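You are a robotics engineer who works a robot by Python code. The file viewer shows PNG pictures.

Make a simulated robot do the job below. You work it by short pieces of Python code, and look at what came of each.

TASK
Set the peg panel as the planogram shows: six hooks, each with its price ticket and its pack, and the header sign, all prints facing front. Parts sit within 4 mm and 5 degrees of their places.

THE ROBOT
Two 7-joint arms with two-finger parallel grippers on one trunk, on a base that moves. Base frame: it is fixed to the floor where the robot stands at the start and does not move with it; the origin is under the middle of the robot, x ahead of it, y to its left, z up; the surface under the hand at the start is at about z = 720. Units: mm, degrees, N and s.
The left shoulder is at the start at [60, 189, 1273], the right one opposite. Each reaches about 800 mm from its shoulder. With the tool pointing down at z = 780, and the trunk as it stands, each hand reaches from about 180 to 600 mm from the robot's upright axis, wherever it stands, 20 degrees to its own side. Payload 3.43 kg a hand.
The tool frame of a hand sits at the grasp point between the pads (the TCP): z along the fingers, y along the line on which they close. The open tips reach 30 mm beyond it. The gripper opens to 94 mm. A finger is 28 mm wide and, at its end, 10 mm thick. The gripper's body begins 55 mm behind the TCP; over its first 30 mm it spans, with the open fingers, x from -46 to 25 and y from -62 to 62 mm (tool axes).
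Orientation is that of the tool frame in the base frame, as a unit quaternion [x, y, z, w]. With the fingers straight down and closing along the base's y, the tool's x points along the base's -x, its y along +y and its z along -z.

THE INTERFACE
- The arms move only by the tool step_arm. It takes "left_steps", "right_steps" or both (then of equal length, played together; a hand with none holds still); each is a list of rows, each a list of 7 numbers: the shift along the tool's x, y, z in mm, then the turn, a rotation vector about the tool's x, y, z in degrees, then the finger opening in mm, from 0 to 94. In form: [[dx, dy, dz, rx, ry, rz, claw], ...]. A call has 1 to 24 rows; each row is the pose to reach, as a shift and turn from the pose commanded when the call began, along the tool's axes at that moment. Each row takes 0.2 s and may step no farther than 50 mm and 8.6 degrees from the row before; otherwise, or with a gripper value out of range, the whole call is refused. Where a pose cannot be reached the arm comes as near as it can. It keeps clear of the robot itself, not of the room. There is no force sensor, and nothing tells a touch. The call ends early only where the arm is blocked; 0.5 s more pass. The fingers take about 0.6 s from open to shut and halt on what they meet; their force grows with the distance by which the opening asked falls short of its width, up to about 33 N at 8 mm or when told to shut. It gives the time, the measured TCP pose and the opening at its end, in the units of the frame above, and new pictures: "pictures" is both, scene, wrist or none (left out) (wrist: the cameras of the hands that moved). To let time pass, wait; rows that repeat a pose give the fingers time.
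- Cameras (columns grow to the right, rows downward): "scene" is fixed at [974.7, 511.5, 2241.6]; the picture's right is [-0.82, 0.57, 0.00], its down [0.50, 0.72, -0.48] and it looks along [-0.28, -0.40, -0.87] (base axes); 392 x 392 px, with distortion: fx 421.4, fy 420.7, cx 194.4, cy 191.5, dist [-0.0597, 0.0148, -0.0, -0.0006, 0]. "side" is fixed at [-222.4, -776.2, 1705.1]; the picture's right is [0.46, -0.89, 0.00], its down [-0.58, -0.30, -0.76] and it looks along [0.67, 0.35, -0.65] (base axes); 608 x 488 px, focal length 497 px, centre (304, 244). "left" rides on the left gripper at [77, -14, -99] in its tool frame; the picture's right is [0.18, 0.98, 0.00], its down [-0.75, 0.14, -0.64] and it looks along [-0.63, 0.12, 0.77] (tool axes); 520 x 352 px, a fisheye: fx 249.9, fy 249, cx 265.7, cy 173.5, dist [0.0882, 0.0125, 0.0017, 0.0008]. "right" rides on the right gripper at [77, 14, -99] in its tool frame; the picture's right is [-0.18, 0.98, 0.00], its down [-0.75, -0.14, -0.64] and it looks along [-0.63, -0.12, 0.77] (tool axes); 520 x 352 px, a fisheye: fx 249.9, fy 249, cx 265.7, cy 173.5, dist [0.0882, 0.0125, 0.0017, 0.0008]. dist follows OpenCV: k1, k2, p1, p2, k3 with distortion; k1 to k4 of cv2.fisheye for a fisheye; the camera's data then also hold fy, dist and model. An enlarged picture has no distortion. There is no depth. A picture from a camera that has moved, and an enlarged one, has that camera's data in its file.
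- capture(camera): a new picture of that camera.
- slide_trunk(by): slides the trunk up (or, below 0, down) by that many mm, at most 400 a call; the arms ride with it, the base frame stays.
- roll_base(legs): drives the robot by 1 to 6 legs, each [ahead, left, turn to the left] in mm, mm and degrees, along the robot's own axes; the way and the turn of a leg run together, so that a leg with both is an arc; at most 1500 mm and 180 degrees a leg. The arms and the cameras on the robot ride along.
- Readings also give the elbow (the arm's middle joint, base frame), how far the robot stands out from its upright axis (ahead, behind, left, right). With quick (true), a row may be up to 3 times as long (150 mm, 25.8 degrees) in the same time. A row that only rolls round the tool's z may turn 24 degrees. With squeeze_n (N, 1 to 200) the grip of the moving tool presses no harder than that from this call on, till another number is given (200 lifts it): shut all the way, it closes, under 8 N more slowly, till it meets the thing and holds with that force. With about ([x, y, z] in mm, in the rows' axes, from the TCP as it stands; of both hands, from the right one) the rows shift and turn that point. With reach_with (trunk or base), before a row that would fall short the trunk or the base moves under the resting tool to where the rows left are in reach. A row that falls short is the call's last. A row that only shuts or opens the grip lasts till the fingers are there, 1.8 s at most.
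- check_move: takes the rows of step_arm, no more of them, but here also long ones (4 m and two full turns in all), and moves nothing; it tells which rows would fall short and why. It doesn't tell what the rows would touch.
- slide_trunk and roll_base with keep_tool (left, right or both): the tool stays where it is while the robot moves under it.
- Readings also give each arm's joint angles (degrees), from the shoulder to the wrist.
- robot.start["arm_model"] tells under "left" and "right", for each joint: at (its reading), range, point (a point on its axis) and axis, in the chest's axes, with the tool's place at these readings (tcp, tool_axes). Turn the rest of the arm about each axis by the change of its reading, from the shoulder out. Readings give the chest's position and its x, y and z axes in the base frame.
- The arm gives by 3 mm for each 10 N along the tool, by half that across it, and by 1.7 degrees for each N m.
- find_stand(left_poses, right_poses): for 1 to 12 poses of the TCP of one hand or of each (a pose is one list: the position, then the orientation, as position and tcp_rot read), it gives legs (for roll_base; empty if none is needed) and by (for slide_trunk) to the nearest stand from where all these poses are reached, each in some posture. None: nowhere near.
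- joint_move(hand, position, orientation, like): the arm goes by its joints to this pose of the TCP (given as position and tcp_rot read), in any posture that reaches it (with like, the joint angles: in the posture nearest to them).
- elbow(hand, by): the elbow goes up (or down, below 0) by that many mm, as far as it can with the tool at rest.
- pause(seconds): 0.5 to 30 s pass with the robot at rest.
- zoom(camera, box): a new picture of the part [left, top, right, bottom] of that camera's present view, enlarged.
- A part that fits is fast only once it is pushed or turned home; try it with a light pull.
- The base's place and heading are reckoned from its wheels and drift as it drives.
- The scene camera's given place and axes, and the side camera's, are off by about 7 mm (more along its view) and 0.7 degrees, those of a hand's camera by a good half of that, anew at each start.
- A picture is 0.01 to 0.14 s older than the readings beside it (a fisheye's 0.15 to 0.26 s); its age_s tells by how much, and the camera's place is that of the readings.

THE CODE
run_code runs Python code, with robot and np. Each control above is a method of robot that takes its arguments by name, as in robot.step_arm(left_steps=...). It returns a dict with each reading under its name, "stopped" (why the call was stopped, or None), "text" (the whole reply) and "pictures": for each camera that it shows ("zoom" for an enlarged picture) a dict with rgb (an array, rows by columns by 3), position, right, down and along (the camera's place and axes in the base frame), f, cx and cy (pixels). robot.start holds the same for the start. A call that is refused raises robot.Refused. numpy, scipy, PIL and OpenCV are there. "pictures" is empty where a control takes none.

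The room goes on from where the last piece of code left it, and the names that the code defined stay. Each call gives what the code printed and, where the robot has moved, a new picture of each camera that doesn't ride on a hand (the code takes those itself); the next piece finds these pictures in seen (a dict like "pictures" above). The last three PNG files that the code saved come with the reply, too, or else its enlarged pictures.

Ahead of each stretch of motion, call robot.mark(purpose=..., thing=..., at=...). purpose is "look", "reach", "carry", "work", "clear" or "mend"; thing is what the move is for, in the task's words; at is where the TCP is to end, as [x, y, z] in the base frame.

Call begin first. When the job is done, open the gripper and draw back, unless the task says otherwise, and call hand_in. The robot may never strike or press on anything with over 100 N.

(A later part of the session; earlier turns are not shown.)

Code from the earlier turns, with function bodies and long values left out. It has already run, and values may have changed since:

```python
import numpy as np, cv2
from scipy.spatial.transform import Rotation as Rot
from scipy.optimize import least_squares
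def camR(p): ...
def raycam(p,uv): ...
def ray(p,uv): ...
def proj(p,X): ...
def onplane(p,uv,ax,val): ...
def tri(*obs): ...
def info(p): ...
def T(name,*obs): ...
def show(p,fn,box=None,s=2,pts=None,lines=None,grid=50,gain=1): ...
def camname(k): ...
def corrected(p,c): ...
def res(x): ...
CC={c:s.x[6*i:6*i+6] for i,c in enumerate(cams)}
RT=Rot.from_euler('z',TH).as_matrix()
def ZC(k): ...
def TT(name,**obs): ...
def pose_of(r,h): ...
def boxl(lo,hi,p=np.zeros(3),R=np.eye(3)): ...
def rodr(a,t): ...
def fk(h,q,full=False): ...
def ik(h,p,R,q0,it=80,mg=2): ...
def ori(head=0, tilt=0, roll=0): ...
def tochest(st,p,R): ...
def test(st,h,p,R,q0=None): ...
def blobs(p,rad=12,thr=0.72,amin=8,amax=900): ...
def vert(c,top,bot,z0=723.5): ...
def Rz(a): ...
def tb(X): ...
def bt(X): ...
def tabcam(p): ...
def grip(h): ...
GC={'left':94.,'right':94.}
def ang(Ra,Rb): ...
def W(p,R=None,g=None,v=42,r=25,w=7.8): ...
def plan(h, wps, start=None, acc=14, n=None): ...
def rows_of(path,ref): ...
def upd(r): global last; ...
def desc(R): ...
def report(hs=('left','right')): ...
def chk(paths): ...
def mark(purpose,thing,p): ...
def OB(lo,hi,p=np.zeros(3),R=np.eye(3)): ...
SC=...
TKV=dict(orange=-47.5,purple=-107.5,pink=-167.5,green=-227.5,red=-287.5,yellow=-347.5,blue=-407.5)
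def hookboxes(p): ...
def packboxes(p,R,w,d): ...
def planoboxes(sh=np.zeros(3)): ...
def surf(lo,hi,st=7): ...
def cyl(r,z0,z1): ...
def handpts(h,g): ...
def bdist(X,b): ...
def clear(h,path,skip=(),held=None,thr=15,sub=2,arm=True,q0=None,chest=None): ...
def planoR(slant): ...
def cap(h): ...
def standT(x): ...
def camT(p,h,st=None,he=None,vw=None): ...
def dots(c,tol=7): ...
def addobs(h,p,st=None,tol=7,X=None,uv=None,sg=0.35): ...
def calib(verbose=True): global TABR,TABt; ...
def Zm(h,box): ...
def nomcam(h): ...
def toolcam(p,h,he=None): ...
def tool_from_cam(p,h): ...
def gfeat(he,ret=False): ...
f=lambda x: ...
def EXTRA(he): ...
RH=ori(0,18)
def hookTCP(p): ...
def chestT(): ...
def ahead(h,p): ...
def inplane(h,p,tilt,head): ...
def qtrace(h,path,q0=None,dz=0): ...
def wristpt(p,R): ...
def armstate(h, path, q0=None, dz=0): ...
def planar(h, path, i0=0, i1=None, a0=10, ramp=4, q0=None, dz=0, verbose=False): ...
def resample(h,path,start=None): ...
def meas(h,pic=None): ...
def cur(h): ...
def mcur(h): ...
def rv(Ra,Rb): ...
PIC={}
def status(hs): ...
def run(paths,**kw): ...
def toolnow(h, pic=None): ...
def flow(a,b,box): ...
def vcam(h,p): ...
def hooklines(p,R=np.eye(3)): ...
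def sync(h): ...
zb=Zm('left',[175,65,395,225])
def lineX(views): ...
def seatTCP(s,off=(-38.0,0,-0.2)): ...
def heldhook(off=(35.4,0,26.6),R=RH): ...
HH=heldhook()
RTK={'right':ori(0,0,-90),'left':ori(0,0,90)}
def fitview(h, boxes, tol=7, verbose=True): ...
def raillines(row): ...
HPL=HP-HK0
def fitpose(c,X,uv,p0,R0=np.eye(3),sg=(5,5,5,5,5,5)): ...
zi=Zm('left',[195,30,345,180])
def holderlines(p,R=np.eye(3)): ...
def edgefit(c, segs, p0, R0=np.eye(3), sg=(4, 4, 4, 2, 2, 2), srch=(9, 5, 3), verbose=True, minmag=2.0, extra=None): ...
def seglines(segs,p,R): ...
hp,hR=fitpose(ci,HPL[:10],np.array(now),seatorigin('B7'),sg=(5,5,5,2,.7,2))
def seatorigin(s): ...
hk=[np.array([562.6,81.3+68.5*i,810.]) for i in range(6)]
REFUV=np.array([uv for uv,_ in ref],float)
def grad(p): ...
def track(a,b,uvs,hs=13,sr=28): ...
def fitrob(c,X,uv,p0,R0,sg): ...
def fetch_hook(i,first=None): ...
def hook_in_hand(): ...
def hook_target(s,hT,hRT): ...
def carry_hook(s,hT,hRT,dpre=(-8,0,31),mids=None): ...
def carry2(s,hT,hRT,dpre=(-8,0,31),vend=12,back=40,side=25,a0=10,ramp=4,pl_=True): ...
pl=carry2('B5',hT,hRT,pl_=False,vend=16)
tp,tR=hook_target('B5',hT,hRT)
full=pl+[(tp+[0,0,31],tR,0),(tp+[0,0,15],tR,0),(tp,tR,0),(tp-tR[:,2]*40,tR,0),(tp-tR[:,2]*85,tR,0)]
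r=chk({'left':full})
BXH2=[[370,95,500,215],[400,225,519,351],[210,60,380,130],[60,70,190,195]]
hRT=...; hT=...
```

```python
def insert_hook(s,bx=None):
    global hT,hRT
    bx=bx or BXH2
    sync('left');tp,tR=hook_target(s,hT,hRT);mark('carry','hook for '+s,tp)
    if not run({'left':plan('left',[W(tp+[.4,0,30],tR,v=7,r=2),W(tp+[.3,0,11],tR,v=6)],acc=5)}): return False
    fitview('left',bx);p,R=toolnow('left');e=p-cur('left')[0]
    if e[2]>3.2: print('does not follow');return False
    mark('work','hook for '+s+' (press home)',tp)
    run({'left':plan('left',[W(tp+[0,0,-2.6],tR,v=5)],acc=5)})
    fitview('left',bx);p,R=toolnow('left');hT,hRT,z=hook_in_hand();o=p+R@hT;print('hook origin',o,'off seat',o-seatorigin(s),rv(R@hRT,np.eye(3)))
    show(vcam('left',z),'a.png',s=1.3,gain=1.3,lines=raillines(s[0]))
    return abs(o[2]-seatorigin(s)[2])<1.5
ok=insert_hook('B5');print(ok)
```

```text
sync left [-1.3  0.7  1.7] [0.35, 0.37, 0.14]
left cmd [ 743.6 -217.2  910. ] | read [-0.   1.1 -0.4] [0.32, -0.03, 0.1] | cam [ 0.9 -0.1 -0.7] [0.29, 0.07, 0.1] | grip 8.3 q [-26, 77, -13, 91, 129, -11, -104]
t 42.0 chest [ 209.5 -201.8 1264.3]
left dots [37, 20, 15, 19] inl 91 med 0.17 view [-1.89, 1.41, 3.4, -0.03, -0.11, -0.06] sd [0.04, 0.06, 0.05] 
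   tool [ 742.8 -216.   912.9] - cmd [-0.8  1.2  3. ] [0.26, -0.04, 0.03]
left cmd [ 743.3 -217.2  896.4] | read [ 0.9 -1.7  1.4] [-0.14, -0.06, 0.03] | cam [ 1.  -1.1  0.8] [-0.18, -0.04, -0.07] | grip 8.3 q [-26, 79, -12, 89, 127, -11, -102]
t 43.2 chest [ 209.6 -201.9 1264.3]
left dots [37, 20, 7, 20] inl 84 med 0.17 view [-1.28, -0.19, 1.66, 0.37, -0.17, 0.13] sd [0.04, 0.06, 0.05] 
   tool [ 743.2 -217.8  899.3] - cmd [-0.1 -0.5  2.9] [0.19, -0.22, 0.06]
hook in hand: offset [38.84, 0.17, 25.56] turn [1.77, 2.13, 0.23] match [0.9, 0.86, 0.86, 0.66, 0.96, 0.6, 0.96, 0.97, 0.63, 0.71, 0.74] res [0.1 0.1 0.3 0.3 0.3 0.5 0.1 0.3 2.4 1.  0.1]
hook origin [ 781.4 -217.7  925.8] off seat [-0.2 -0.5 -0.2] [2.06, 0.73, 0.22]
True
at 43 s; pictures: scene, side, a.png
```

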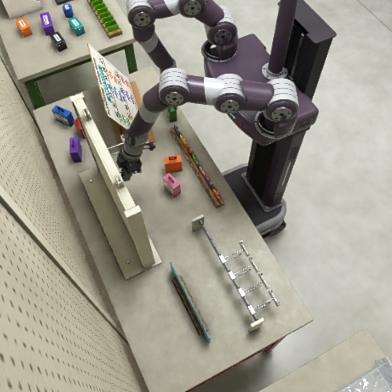

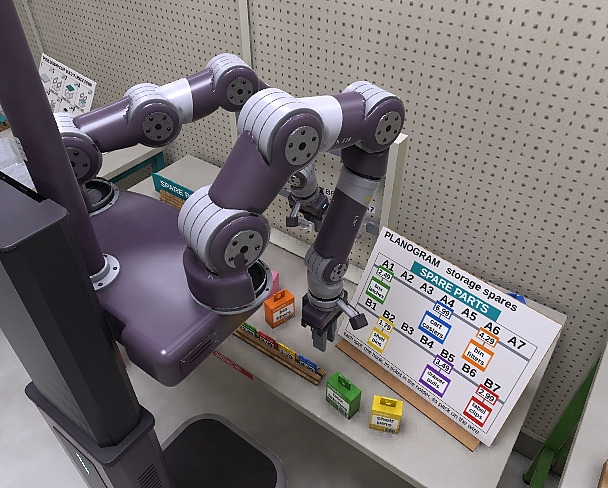

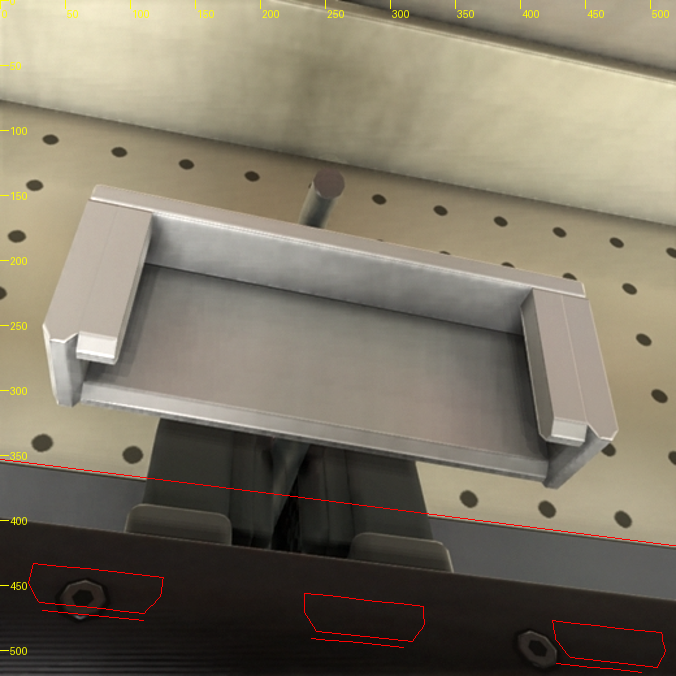

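```python
ZI0=zi;ZIUV=np.array([(170.5,29),(411,79.5),(131.5,20),(447.5,87),(115,73.5),(456.5,143.5),(135.5,79),(438,140.3),(125.5,144.3),(430,202.5)],float)
HOLD={'B7':(np.array([695.8,-338.0,930.9]),hR)}
def release_hook(s):
    p,R=cur('left');p1_=p+[0,0,2.8];up=p1_-R[:,2]*85
    mark('clear','hook at '+s,up)
    run({'left':[(p1_,R,30.)]*2+plan('left',[W(up,R,34,v=28)],start=(p1_,R,30.))})
    fitview('left',[[180,130,330,210],[340,110,500,220],[210,40,380,130],[400,225,519,351],[60,70,190,195]])
    return look_hook(s)
def look_hook(s):
    z=Zm('left',[195,30,345,180]);c=vcam('left',z)
    A=np.pad(grad(ZI0),80,mode='edge');B=np.pad(grad(z),80,mode='edge');p,R=seatorigin(s)+[0,-.3,.3],Rot.from_rotvec(np.radians([0,-.5,0])).as_matrix()
    for hs,sr in ((14,12),(11,4)):
        out=[];ms=[]
        for a,b in zip(ZIUV,proj(c,HPL[:10]@R.T+p)):
            ai=np.round(a).astype(int)+80;bi=np.round(b).astype(int)+80
            r=cv2.matchTemplate(B[bi[1]-hs-sr:bi[1]+hs+sr+1,bi[0]-hs-sr:bi[0]+hs+sr+1],A[ai[1]-hs:ai[1]+hs+1,ai[0]-hs:ai[0]+hs+1],cv2.TM_CCOEFF_NORMED)
            r=cv2.resize(r,None,fx=5,fy=5,interpolation=cv2.INTER_CUBIC);_,mm,_,l=cv2.minMaxLoc(r);out.append(bi+(np.array(l)-2)/5-sr+a-ai);ms.append(mm)
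        uv=np.array(out);m=np.array(ms);ok=m>0.5
        p,R,e=fitrob(c,HPL[:10][ok],uv[ok],seatorigin(s),Rot.from_rotvec(np.radians([0,-.5,0])).as_matrix(),np.array([3,3,3,2,.6,2]))
    HOLD[s]=(p+R@[-85.7,0,5.4],R);SC['hk'+s]=hookboxes(seatorigin(s))
    print(s,'origin off seat',p-seatorigin(s),rv(R,np.eye(3)),'holder top',HOLD[s][0],'res',np.round(e,1))
    show(c,'a.png',lines=holderlines(p,R)[3:]+raillines(s[0]),gain=1.3,s=1.6)
release_hook('B5')
```

```text
left cmd [ 715.4 -217.3  979.4] | read [ 0.4 -0.2 -2.5] [-0.08, -0.29, -0.2] | cam [ 1.3 -0.2 -1.2] [-0.03, -0.22, -0.23] | grip 33.4 q [-28, 63, -11, 104, 125, -11, -99]
t 45.2 chest [ 209.7 -201.8 1264.3]
left dots [12, 50, 32, 20, 22] inl 134 med 0.14 view [-1.64, 1.67, 0.23, -0.18, -0.03, 0.09] sd [0.04, 0.07, 0.05] 
   tool [ 715.1 -215.9  978.5] - cmd [-0.3  1.4 -1. ] [-0.21, -0.25, -0.14]
B5 origin off seat [-0.2 -0.5  0.3] [0.87, -0.31, 0.2] holder top [ 695.7 -218.1  931.2] res [0.6 0.9 0.2 0.2 0.1 0.9 0.2 0.4]
at 45 s; pictures: scene, side, a.png
```

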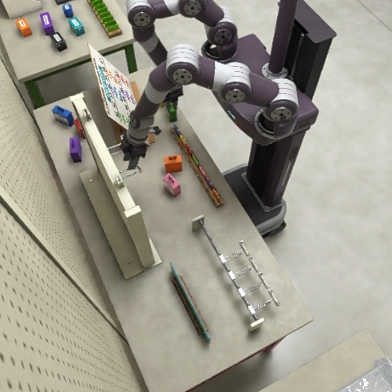

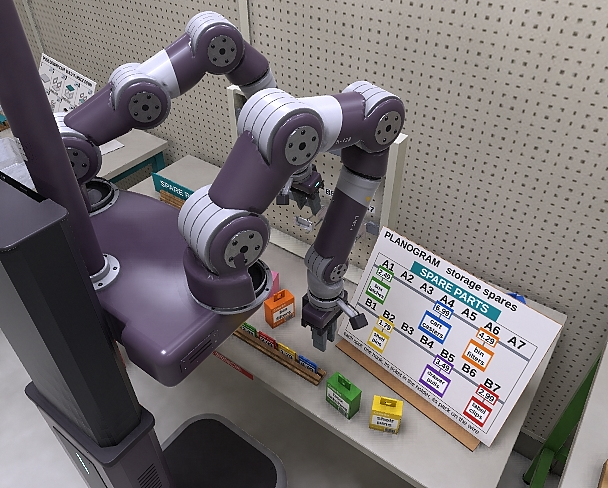

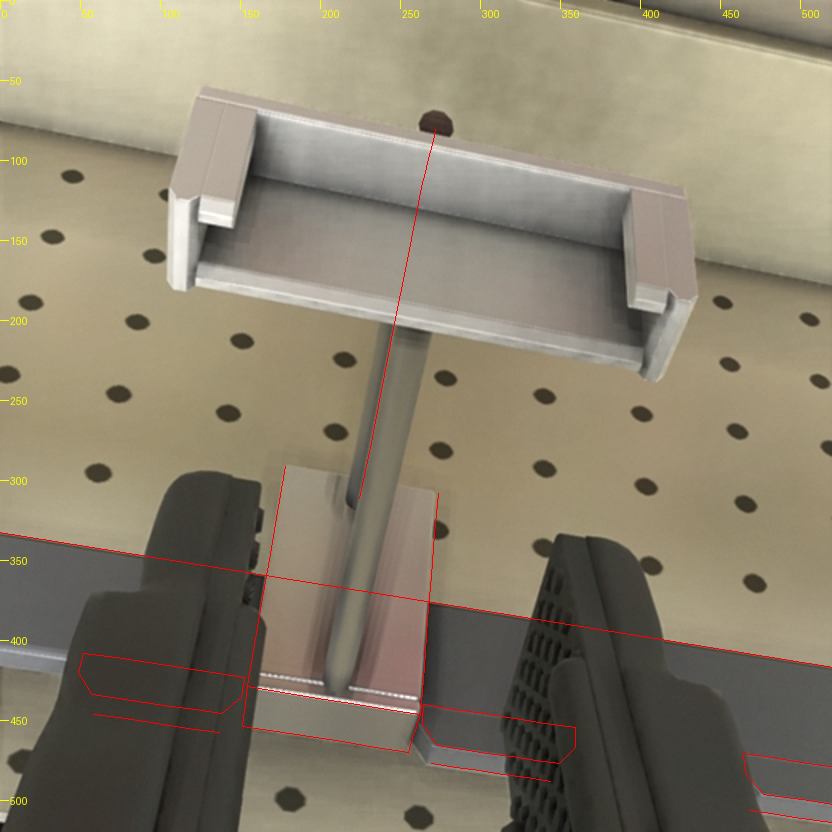

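```python
RHc=ori(0,26);HOFF=np.array([35.,0,25.5])
def fetch_hook(i,first=None,cross=False,n=None):
    g=hk[i]-HOFF;p,R=cur('left');up=g-RHc[:,2]*88
    path=plan('left',(first or [])+[W(up,RHc,32,r=30),W(g,RHc,20,v=20)])
    if cross:
        i1=max(k for k,x in enumerate(path) if np.linalg.norm(x[0]-g)>125)+1
        path=resample('left',planar('left',path,i1=i1))
    return path+[(g,RHc,20.),(g,RHc,0.)]
def hook_in_hand(prior=None):
    z=Zm('left',[175,65,395,225]);c=toolcam(z,'left');p0,R0_=(RHc.T@HOFF,RHc.T);p,R=prior or (p0,R0_)
    A=np.pad(grad(zb),120,mode='edge');B=np.pad(grad(z),120,mode='edge')
    for hs,sr in ((16,32),(13,9),(11,4)):
        out=[];ms=[]
        for a,b in zip(REFUV,proj(c,HPL@R.T+p)):
            ai=np.round(a).astype(int)+120;bi=np.round(b).astype(int)+120
            r=cv2.matchTemplate(B[bi[1]-hs-sr:bi[1]+hs+sr+1,bi[0]-hs-sr:bi[0]+hs+sr+1],A[ai[1]-hs:ai[1]+hs+1,ai[0]-hs:ai[0]+hs+1],cv2.TM_CCOEFF_NORMED)
            r=cv2.resize(r,None,fx=5,fy=5,interpolation=cv2.INTER_CUBIC);_,mm,_,l=cv2.minMaxLoc(r);out.append(bi+(np.array(l)-2)/5-sr+a-ai);ms.append(mm)
        uv=np.array(out);m=np.array(ms);ok=m>0.5
        p,R,e=fitrob(c,HPL[ok],uv[ok],p0,R0_,np.array([5,1,5,3,3,1.]))
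    print('hook in hand: offset',np.round(RHc@p,2).tolist(),'turn',rv(RHc@R,np.eye(3)),'match',np.round(m,2).tolist(),'res',np.round(e,1));return p,R,z
sync('left');PIC['right']=cap('right');fitview('right',[[0,190,130,310],[30,290,90,351]]);sync('right')
pl=fetch_hook(2,[W(cur('left')[0]+[-60,45,0],RH,r=30)]);clear('left',pl[:-1],thr=12)
def tkTCP(k): return np.array([448.3,TKV[k],768.3-14+29.5])
pr=plan('right',[W(tkTCP('red')+[0,0,42],RTK['right'],24)],n=10);pr=[(*cur('right'),GC['right'])]*4+pr
clear('right',pr);r=chk({'left':pl,'right':pr})
if 'every row' in r['text']:
    mark('reach','hook for B2',pl[-1][0]);run({'left':pl,'right':pr});hT,hRT,z=hook_in_hand();show(toolcam(z,'left'),'a.png',s=1.5,gain=1.3,pts=HPL@hRT.T+hT);show(PIC['right'],'b.png')
```

```text
sync left [-0.3  1.4 -1. ] [-0.21, -0.25, -0.14]
right dots [31, 7] inl 37 med 0.12 view [-1.17, 0.53, 1.37, -0.16, -0.19, -0.02] sd [0.32, 0.34, 0.35] 
   tool [ 448.4 -450.2  891.3] - cmd [-1.6 -0.2  1.3] [-0.11, -0.21, -0.51]
sync right [-1.6 -0.2  1.3] [-0.11, -0.21, -0.51]
left clear: {('fing', 'hook2'): (6.0, 18), ('body', 'hook2'): (7.0, 19), ('body', 'hook3'): (7.0, 19)} | ik err 0.0 q [54.0, 63.0, 50.0, 71.0, -47.0, -29.0, -8.0]
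right clear: {} | ik err 0.0 q [-30.0, 53.0, 47.0, 101.0, 1.0, -22.0, -61.0]
check: 21 rows; every row is in reach
["left joints allow a turn about the tool's z of: [150.0, -190.0]", "right joints allow a turn about the tool's z of: [230.0, -110.0]"]
left cmd [527.6 218.3 784.5] | read [-0.8 -2.  -0.8] [-0.08, 0.19, 0.06] | cam [-0.2  0.4  0.4] [-0.04, 0.19, -0.19] | grip 8.5 q [54, 86, 5, 103, -37, -36, -19]
right cmd [ 448.3 -287.5  825.8] | read [-0.9  0.7  0.3] [0.06, -0.09, 0.17] | cam [-1.   1.9 -1.1] [0.15, 0.0, 0.2] | grip 23.0 q [-30, 54, 48, 101, 0, -22, -61]
t 50.0 chest [ 208.3 -199.8 1266.4]
hook in hand: offset [35.57, 0.11, 25.83] turn [0.28, 1.21, -0.04] match [0.91, 0.87, 0.68, 0.44, 0.77, 0.5, 0.92, 0.91, 0.33, 0.69, 0.9] res [3.3 4.1 0.5 0.9 0.1 0.6 0.8 0.3]
at 50 s; pictures: scene, side, a.png, b.png
```

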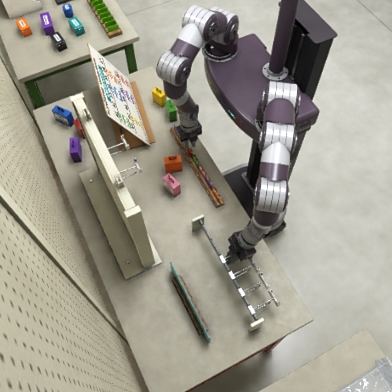

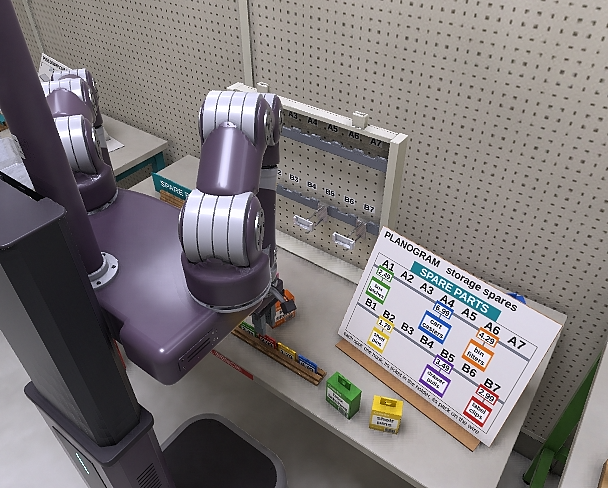

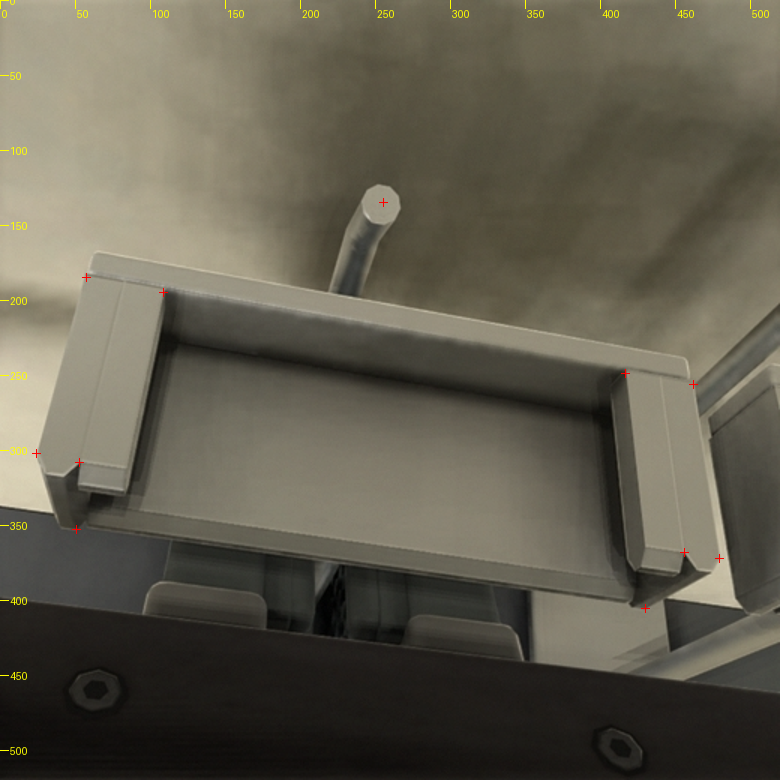

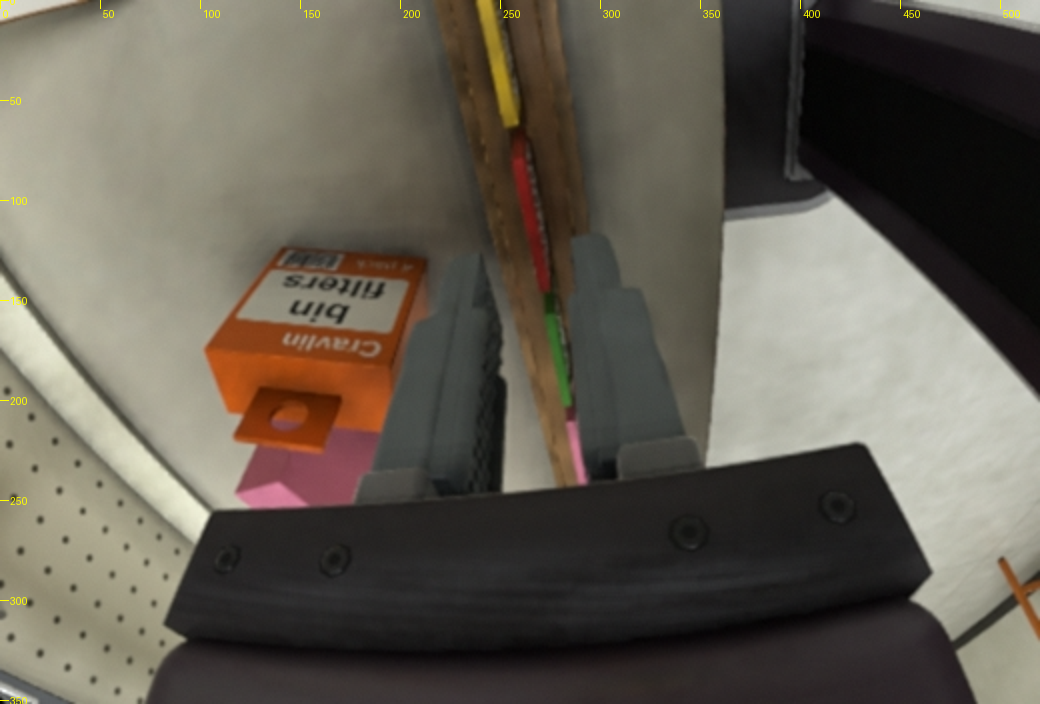

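```python
BXR=[[0,170,110,345]]
fitview('right',[[0,180,100,280],[0,260,90,351]])
zt=Zm('right',[215,45,330,160]);ct=vcam('right',zt)
def tklines(p,R=np.eye(3),w=49.6,hh=38.3,t=4): return boxl((-t/2,-w/2,-hh),(t/2,w/2,0),p,R)
show(ct,'a.png',lines=sum([tklines(np.array([448.3,TKV[k],768.3]))[1:2] for k in TKV],[]),gain=1.8)
zt2=Zm('right',[225,135,320,245]);show(vcam('right',zt2),'b.png',lines=sum([tklines(np.array([448.3,TKV[k],768.3]))[1:2] for k in TKV],[]),gain=1.8)
ZO=vcam('right',Zm('right',[95,115,225,245]))
```

```text
right dots [29, 53] inl 81 med 0.18 view [0.36, 0.33, 1.06, -0.21, -0.3, 0.05] sd [0.25, 0.26, 0.25] 
   tool [ 448.1 -285.6  825.5] - cmd [-0.2  1.9 -0.3] [-0.06, -0.3, 0.26]
at 50 s; pictures: a.png, b.png
```

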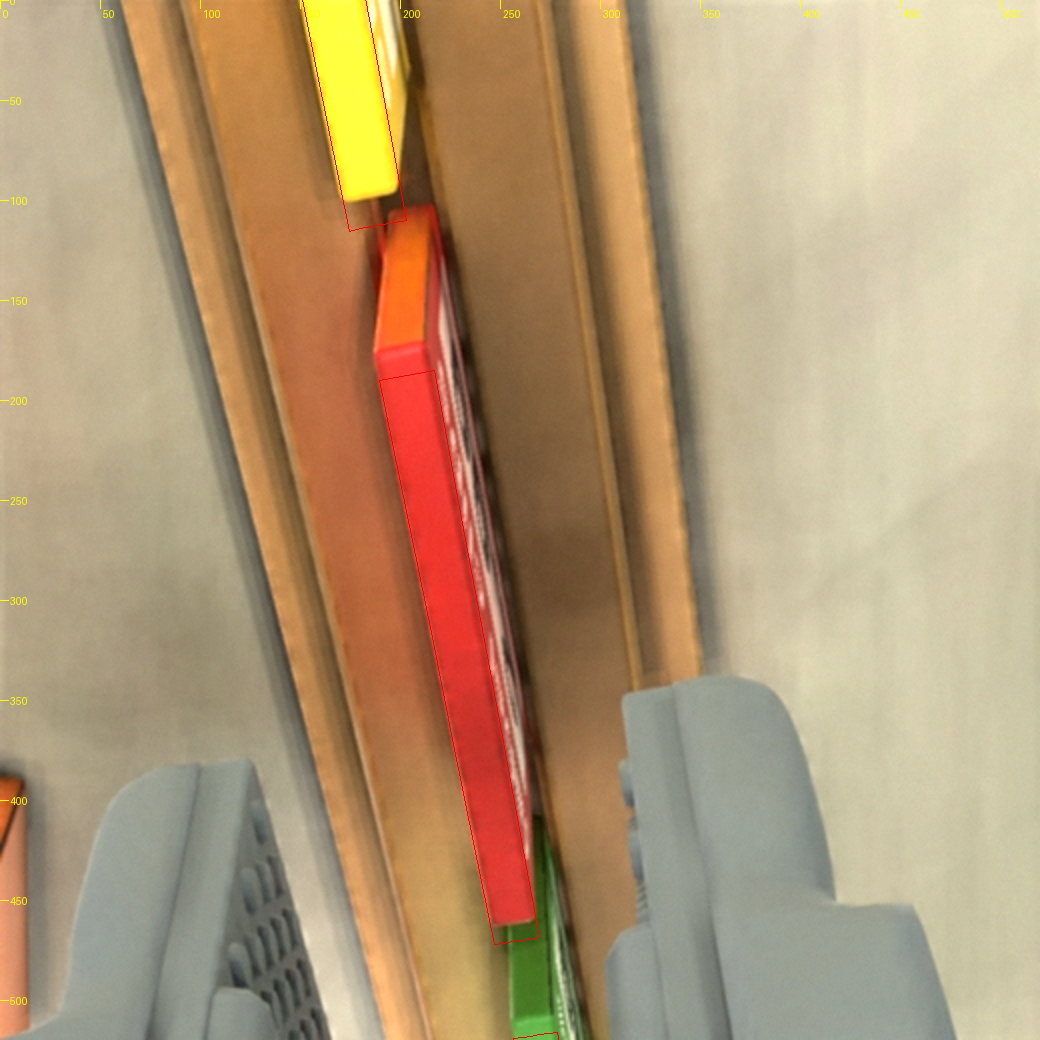

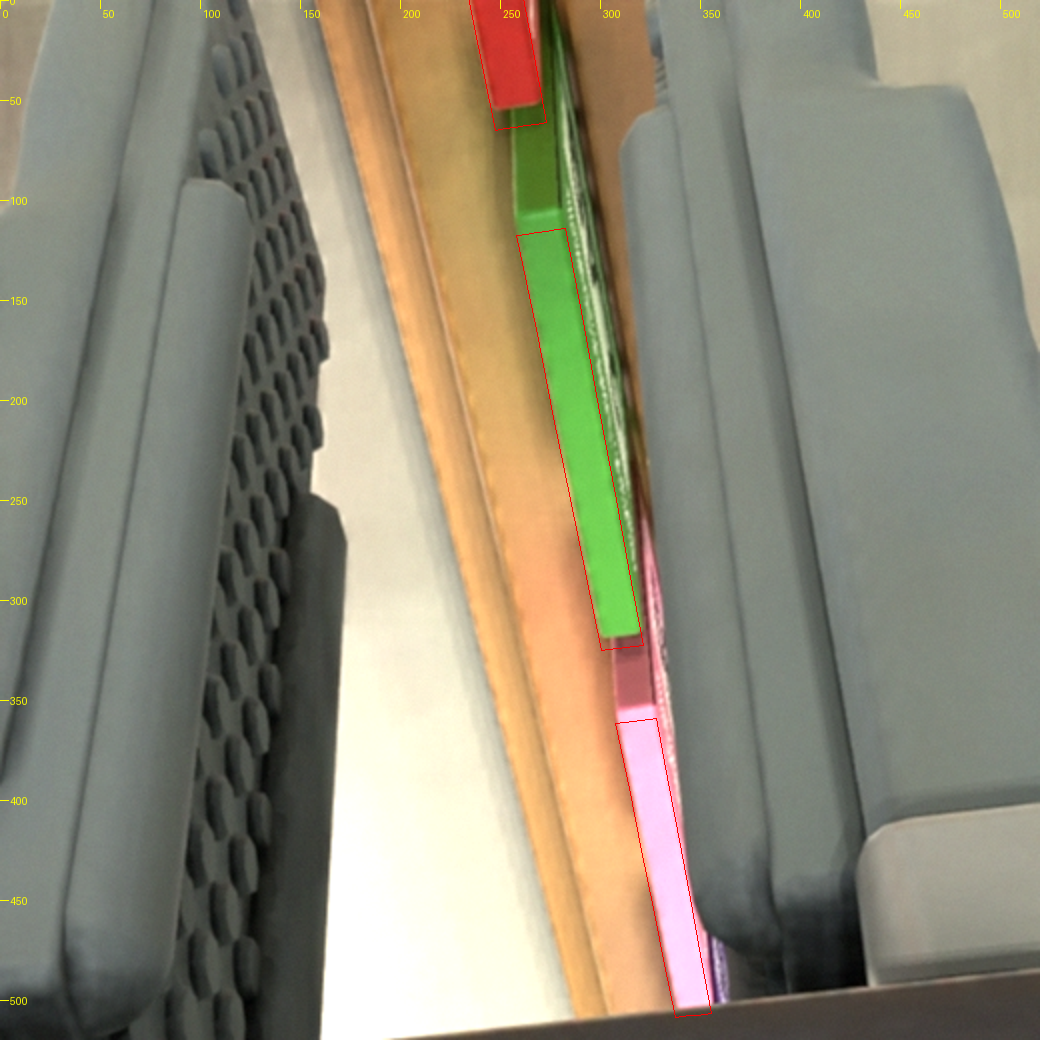

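```python
for k in TKV: TKV[k]-=2.2;SC['tk_'+k]=[OB((446,TKV[k]-25,730),(451,TKV[k]+25,768.5))]
def tkTCP(k): return np.array([448.4,TKV[k],768.3-14+29.5])
TKH=surf((-25,-2,15.5),(25,2,53.8),5)
def carry_ticket(h,s,above=7):
    p,R=cur(h);pre=HOLD[s][0]+[0,0,53.8+above];R=RTK[h]
    top=max(pre[2]+8,905)
    wps=[W(p+[0,0,16],R,v=10,r=4),W(p+[5,0,125],R,r=45)]
    if s[0]=='A': wps+=[W([pre[0]-75,pre[1],pre[2]+12],R,r=35)]
    else: wps+=[W([pre[0]-45,pre[1]*.85+p[1]*.15,top],R,r=25)]
    return plan(h,wps+[W(pre,R,v=20)])
sync('right');g=tkTCP('red');mark('reach','price ticket for B7 (label clips)',g)
run({'right':plan('right',[W(g,RTK['right'],14,v=14)])+[(g,RTK['right'],14.),(g,RTK['right'],0.)]})
zt=Zm('right',[225,60,325,190]);show(toolcam(zt,'right'),'a.png',lines=boxl((-25,-2,15.5),(25,2,53.8)),gain=1.8,s=1.6)
del SC['tk_red']
pr=carry_ticket('right','B7');clear('right',pr,held=TKH,thr=14);r=chk({'right':pr})
```

```text
sync right [-0.2  1.9 -0.3] [-0.06, -0.3, 0.26]
right cmd [ 448.4 -289.7  783.8] | read [ 0.7 -0.4  1. ] [-0.22, 0.46, -0.31] | cam [ 0.8  0.8 -0.2] [-0.07, 0.54, -0.34] | grip 2.7 q [-28, 62, 47, 92, 0, -22, -62]
t 51.9 chest [ 208.3 -199.7 1266.4]
right clear: {('held', 'strip'): (-5.4, 0), ('held', 'tk_green'): (10.0, 2), ('held', 'tk_yellow'): (10.0, 0), ('held', 'hkB7'): (5.9, 13)} | ik err 0.0 q [-7.0, 50.0, 8.0, 94.0, -0.0, 28.0, -83.0]
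check: 14 rows; every row is in reach
at 52 s; pictures: scene, side, a.png
```

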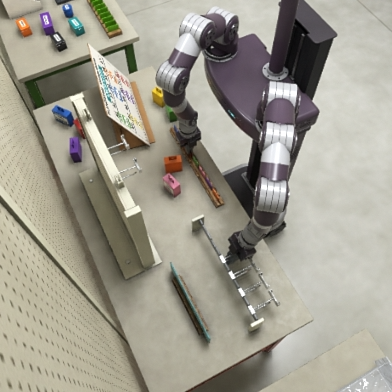

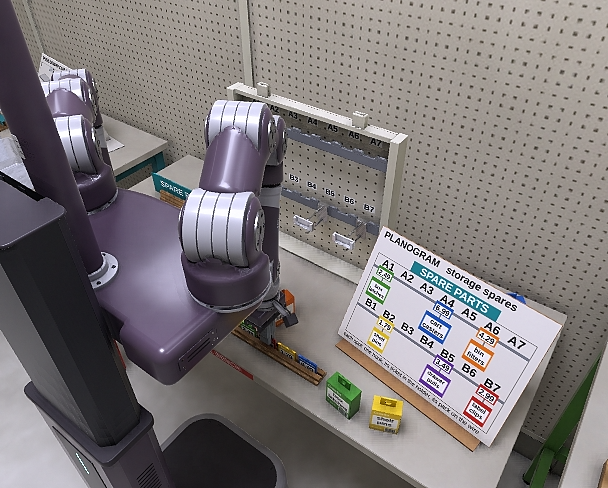

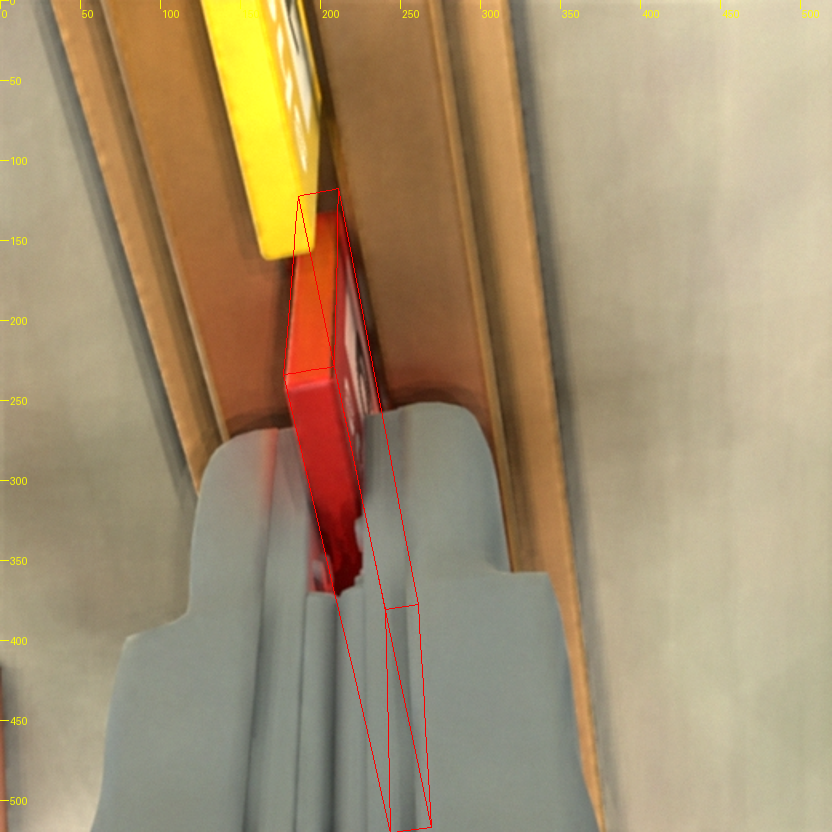

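```python
mark('carry','price ticket for B7 (label clips)',HOLD['B7'][0]+[0,0,34.4])
run({'right':pr});show(PIC['right'],'a.png',gain=1.2)
```

```text
right cmd [ 695.8 -338.   991.7] | read [ 2.3 -1.  -3.2] [0.11, 0.32, -0.31] | cam [ 1.5 -2.  -3.5] [0.13, 0.31, -0.31] | grip 2.7 q [-7, 44, 21, 85, 0, 30, -83]
t 55.3 chest [ 208.8 -199.8 1262.3]
at 55 s; pictures: scene, side, a.png
```

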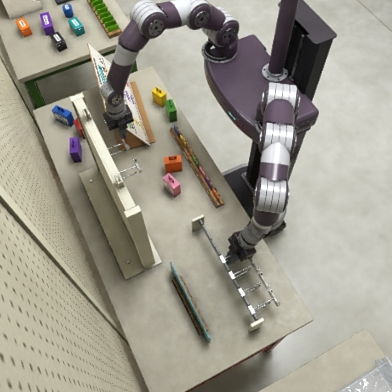

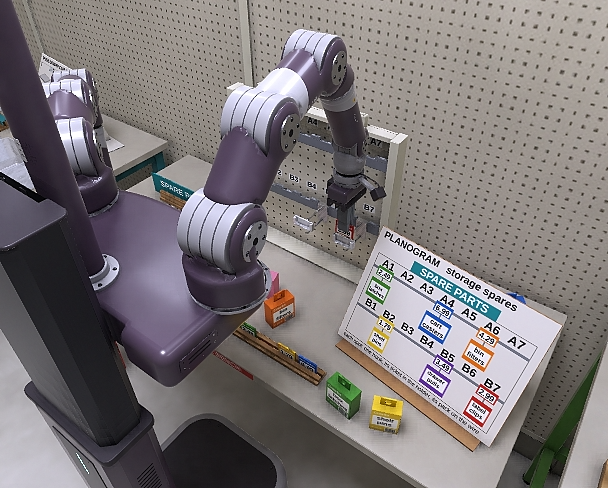

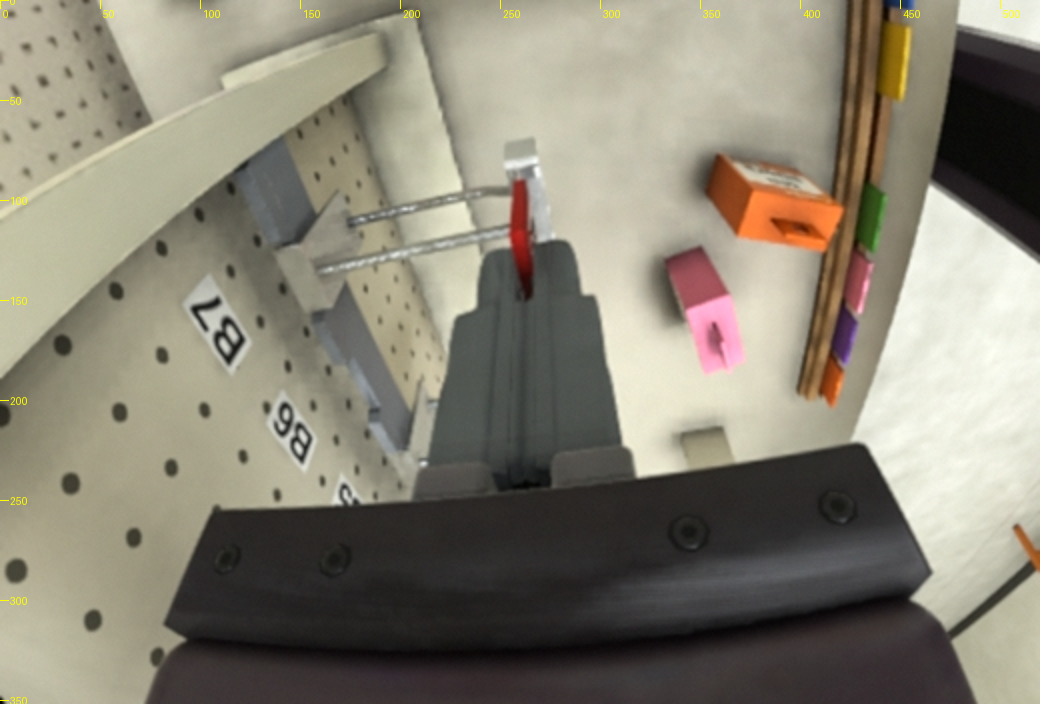

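```python
BXT=[[0,90,170,260],[0,200,160,351],[135,35,225,125],[150,110,230,200]]
fitview('right',BXT);p,R=toolnow('right')
zt=Zm('right',[220,58,308,146]);ct=vcam('right',zt)
def holdbox(s): 
    c,R=HOLD[s];return [np.array(l,float)@R.T+c for l in ([(-5.4,-28.3,0),(5.4,-28.3,0),(5.4,-26.8,0),(-5.4,-26.8,0),(-5.4,-28.3,0)],[(-5.4,-29.2,-2),(-5.4,-29.2,-22.4),(5.4,-29.2,-22.4),(5.4,-29.2,-2)],[(-3,-25.9,-2),(3,-25.9,-2),(3,25.9,-2),(-3,25.9,-2),(-3,-25.9,-2)])]
show(ct,'a.png',lines=holdbox('B7')+boxl((-25,-2,15.5),(25,2,53.8),p,R),gain=1.2)
show(ct,'b.png',gain=1.2,box=(130,30,350,350),s=3.3,grid=20)
zs=Zm('side',[305,195,385,260]);cs=tabcam0=corrected(zs,CC['side'])
def fixcam(p,name):
    q=corrected(p,CC[name]);q['position']=q['position']@RT
    for k in ('right','down','along'): q[k]=q[k]@RT
    return q
show(fixcam(zs,'side'),'c.png',box=(150,130,450,400),s=3.5,grid=20,gain=1.2)
```

```text
right dots [30, 15, 15, 21] inl 76 med 0.26 view [-0.91, 1.54, 2.43, -0.26, -0.05, -0.11] sd [0.07, 0.05, 0.03] 
   tool [ 696.6 -338.9  990.3] - cmd [ 0.8 -0.9 -1.4] [-0.13, 0.26, -0.42]
at 55 s; pictures: a.png, b.png, c.png
```

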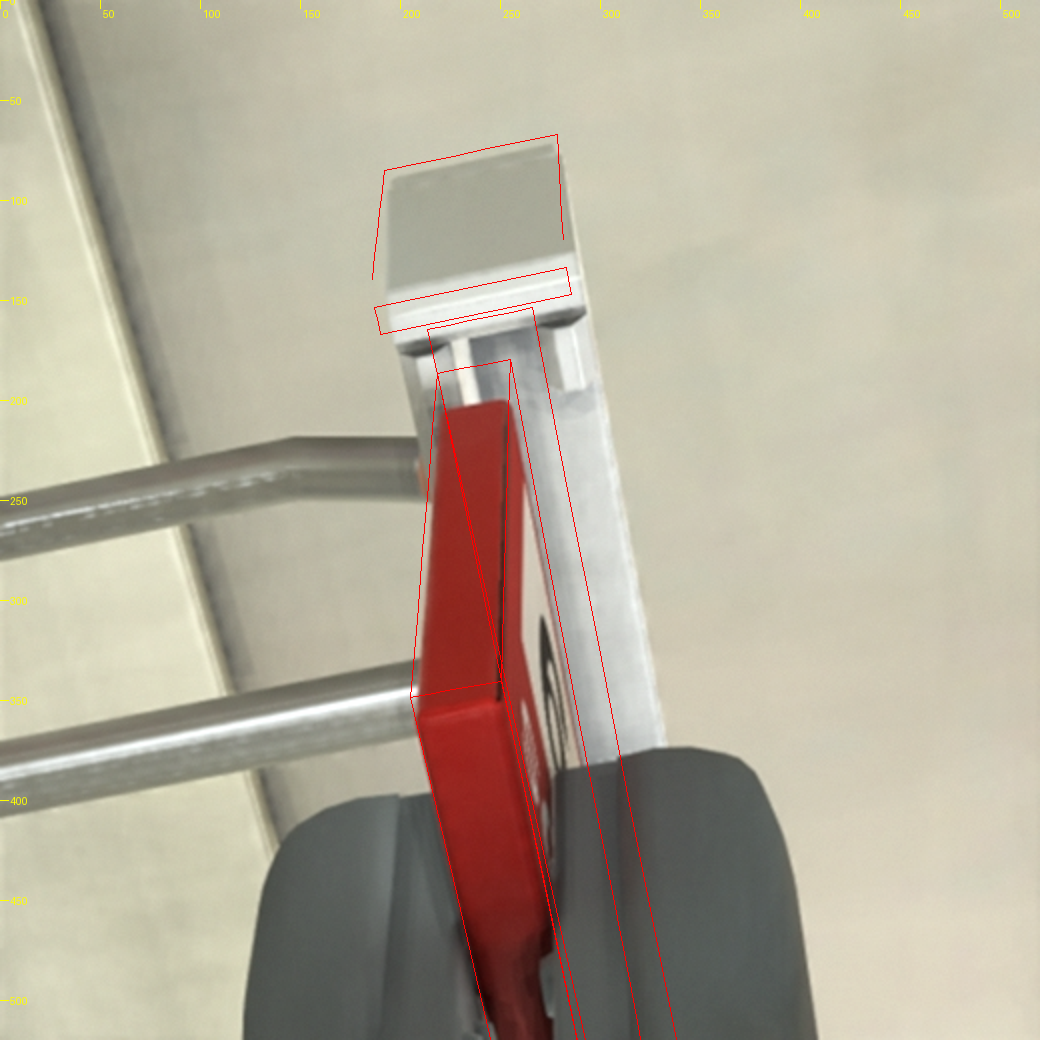

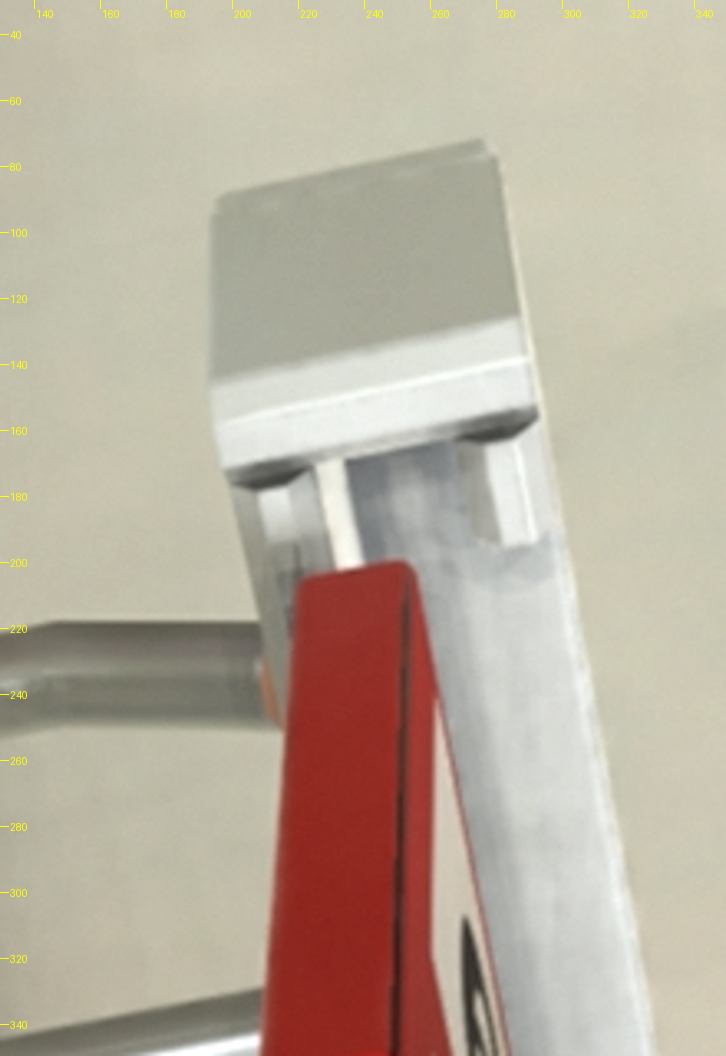

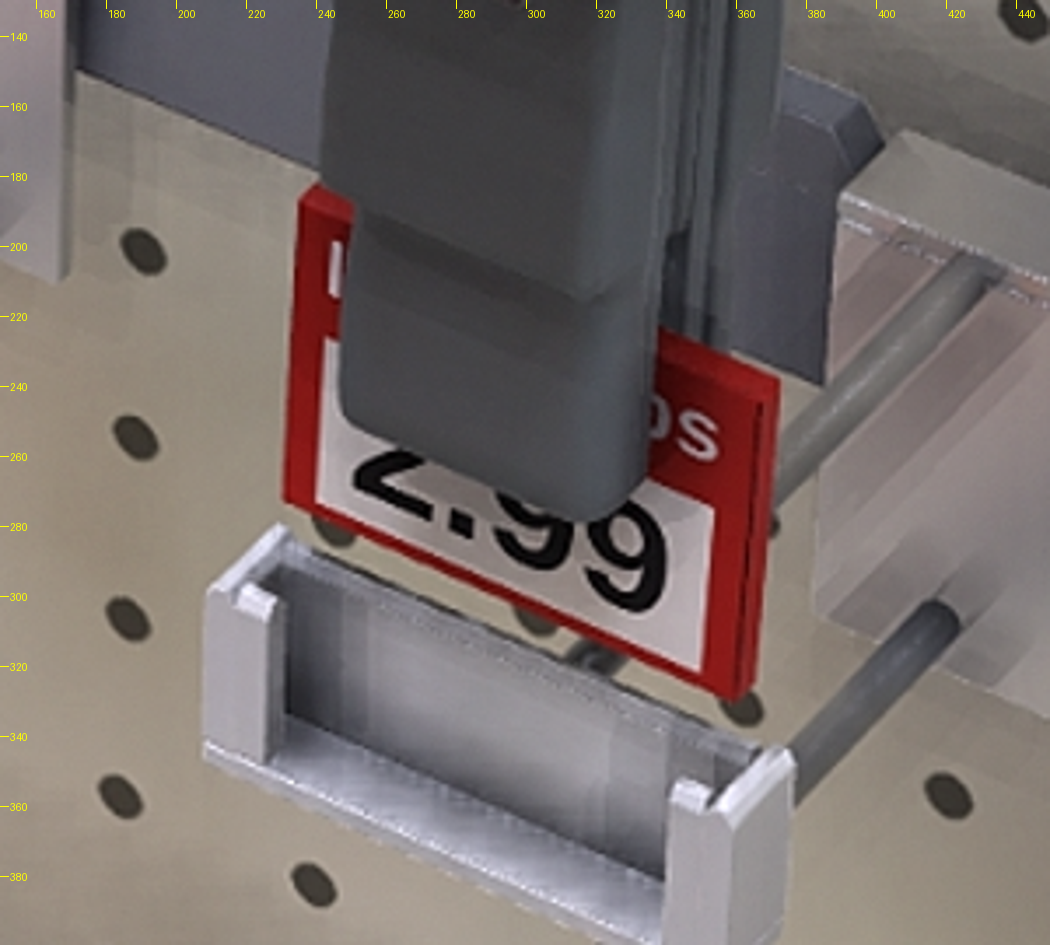

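```python
def fixfit(p,name):
    c=fixcam(p,name);X,uv=dots(c,5)
    def mk(x):
        q=dict(c);q['position']=c['position']+x[:3];q['right'],q['down'],q['along']=(Rot.from_rotvec(np.radians(x[3:])).as_matrix()@camR(c)).T;return q
    if len(X)<3: print('few dots');return c
    s=least_squares(lambda x:np.r_[((proj(mk(x),X)-uv)/.4).ravel(),x/[2,2,2,.1,.1,.1]],np.zeros(6),loss='soft_l1');print('fixfit',len(X),np.round(s.x,2).tolist());return mk(s.x)
cs=fixfit(zs,'side');p,R=toolnow('right')
for n,a,b in (('tk fb',(254,200),(360,330)),('tk ft',(249,349),(365,244)),('tk bt',(209,356),(372,238)),('wall f',(290,144),(356,363)),('wall b',(196,163),(373,344))):
    X,e=tri((ct,a),(cs,b));print(n,X,e,'tool',R.T@(X-p))
for n,uv,u in (('tk left fb',(230,272),694.6),('tk left ft',(235,187),694.6),('tk right fb',(360,330),694.6),('wall L f',(211,297),689.8),('wall R f',(356,363),689.8)): X=onplane(cs,uv,0,u);print(n,X,R.T@(X-p))
print(HOLD['B7'][0])
```

```text
fixfit 29 [-1.33, -2.65, -0.91, 0.04, -0.08, 0.06]
tk fb [ 694.4 -363.5  940.4] [0.2 0.2] tool [24.5  1.8 50. ]
tk ft [ 694.6 -363.   975. ] [0.2 0.2] tool [24.1  1.7 15.3]
tk bt [ 698.1 -363.4  975.4] [0.1 0.1] tool [24.4 -1.7 14.9]
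wall f [ 690.1 -365.3  930.4] [0.3 0.3] tool [26.3  6.  60. ]
wall b [ 700.6 -365.3  931.1] [0.1 0.1] tool [26.2 -4.5 59.3]
tk left fb [ 694.6 -314.   940.4] [-25.    1.9  49.8]
tk left ft [ 694.6 -314.2  975.6] [-24.7   2.1  14.6]
tk right fb [ 694.6 -363.6  940.1] [24.5  1.6 50.2]
wall L f [ 689.8 -310.1  931.2] [-28.9   6.7  59. ]
wall R f [ 689.8 -365.7  930.7] [26.7  6.3 59.7]
[ 695.8 -338.   930.9]
at 55 s; pictures: none, as the robot has not moved
```

```python
HOLD['B7']=(np.array([695.4,-337.7,930.8]),HOLD['B7'][1]);HOLD['B5']=(HOLD['B5'][0]+[-.4,.3,-.1],HOLD['B5'][1])
def insert_ticket(h,s,tk,bx,press=0.8):
    # tk: ticket's bottom centre in the tool frame
    sync(h);R=RTK[h];c=HOLD[s][0];at=lambda d:c+[0,0,d]-R@tk
    if not run({h:plan(h,[W(at(5),R,v=4,r=1),W(at(-6),R,v=4)],acc=4)}): return False
    fitview(h,bx);p,R2=toolnow(h);print('ticket bottom vs holder top',p+R2@tk-c)
    if (p-cur(h)[0])[2]>3.2: print('does not follow');return False
    run({h:plan(h,[W(at(-19.4-press),R,v=6)],acc=5)})
    fitview(h,bx);p,R2=toolnow(h);print('ticket bottom vs holder top',p+R2@tk-c);return True
print(insert_ticket('right','B7',np.array([-.25,0.1,50.]),BXT,press=0.3))
zs=Zm('side',[305,195,385,260]);show(zs,'c.png',box=(150,160,450,430),s=3,grid=20,gain=1.2)
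```

```text
sync right [ 0.8 -0.9 -1.4] [-0.13, 0.26, -0.42]
right cmd [ 695.5 -337.9  974.8] | read [ 0.6 -0.2  0.2] [0.36, 0.26, 0.01] | cam [-0.1 -0.4 -1.3] [0.27, 0.25, 0.13] | grip 2.7 q [-7, 46, 21, 85, 0, 28, -84]
t 56.7 chest [ 208.8 -200.  1262.3]
right dots [27, 19, 14, 21] inl 80 med 0.26 view [-0.09, 1.84, 3.77, -0.52, 0.04, -0.08] sd [0.06, 0.05, 0.04] 
   tool [ 695.4 -337.4  976.6] - cmd [-0.1  0.6  1.8] [-0.25, 0.29, 0.06]
ticket bottom vs holder top [-0.4  0.3 -4.2]
right cmd [ 695.5 -337.9  961.1] | read [ 0.9 -2.1  1.1] [0.45, 0.18, 0.01] | cam [ 1.5 -0.9 -0.5] [0.5, 0.23, 0.24] | grip 2.7 q [-7, 47, 22, 84, 1, 27, -84]
t 57.7 chest [ 209.  -200.  1262.3]
right dots [24, 17, 12, 16] inl 67 med 0.29 view [-1.94, 0.86, 2.56, -0.34, -0.11, -0.22] sd [0.07, 0.06, 0.04] 
   tool [ 695.5 -338.5  962.7] - cmd [ 0.  -0.6  1.6] [0.16, 0.13, 0.02]
ticket bottom vs holder top [ -0.1  -0.4 -18.1]
True
at 58 s; pictures: scene, side, c.png
```

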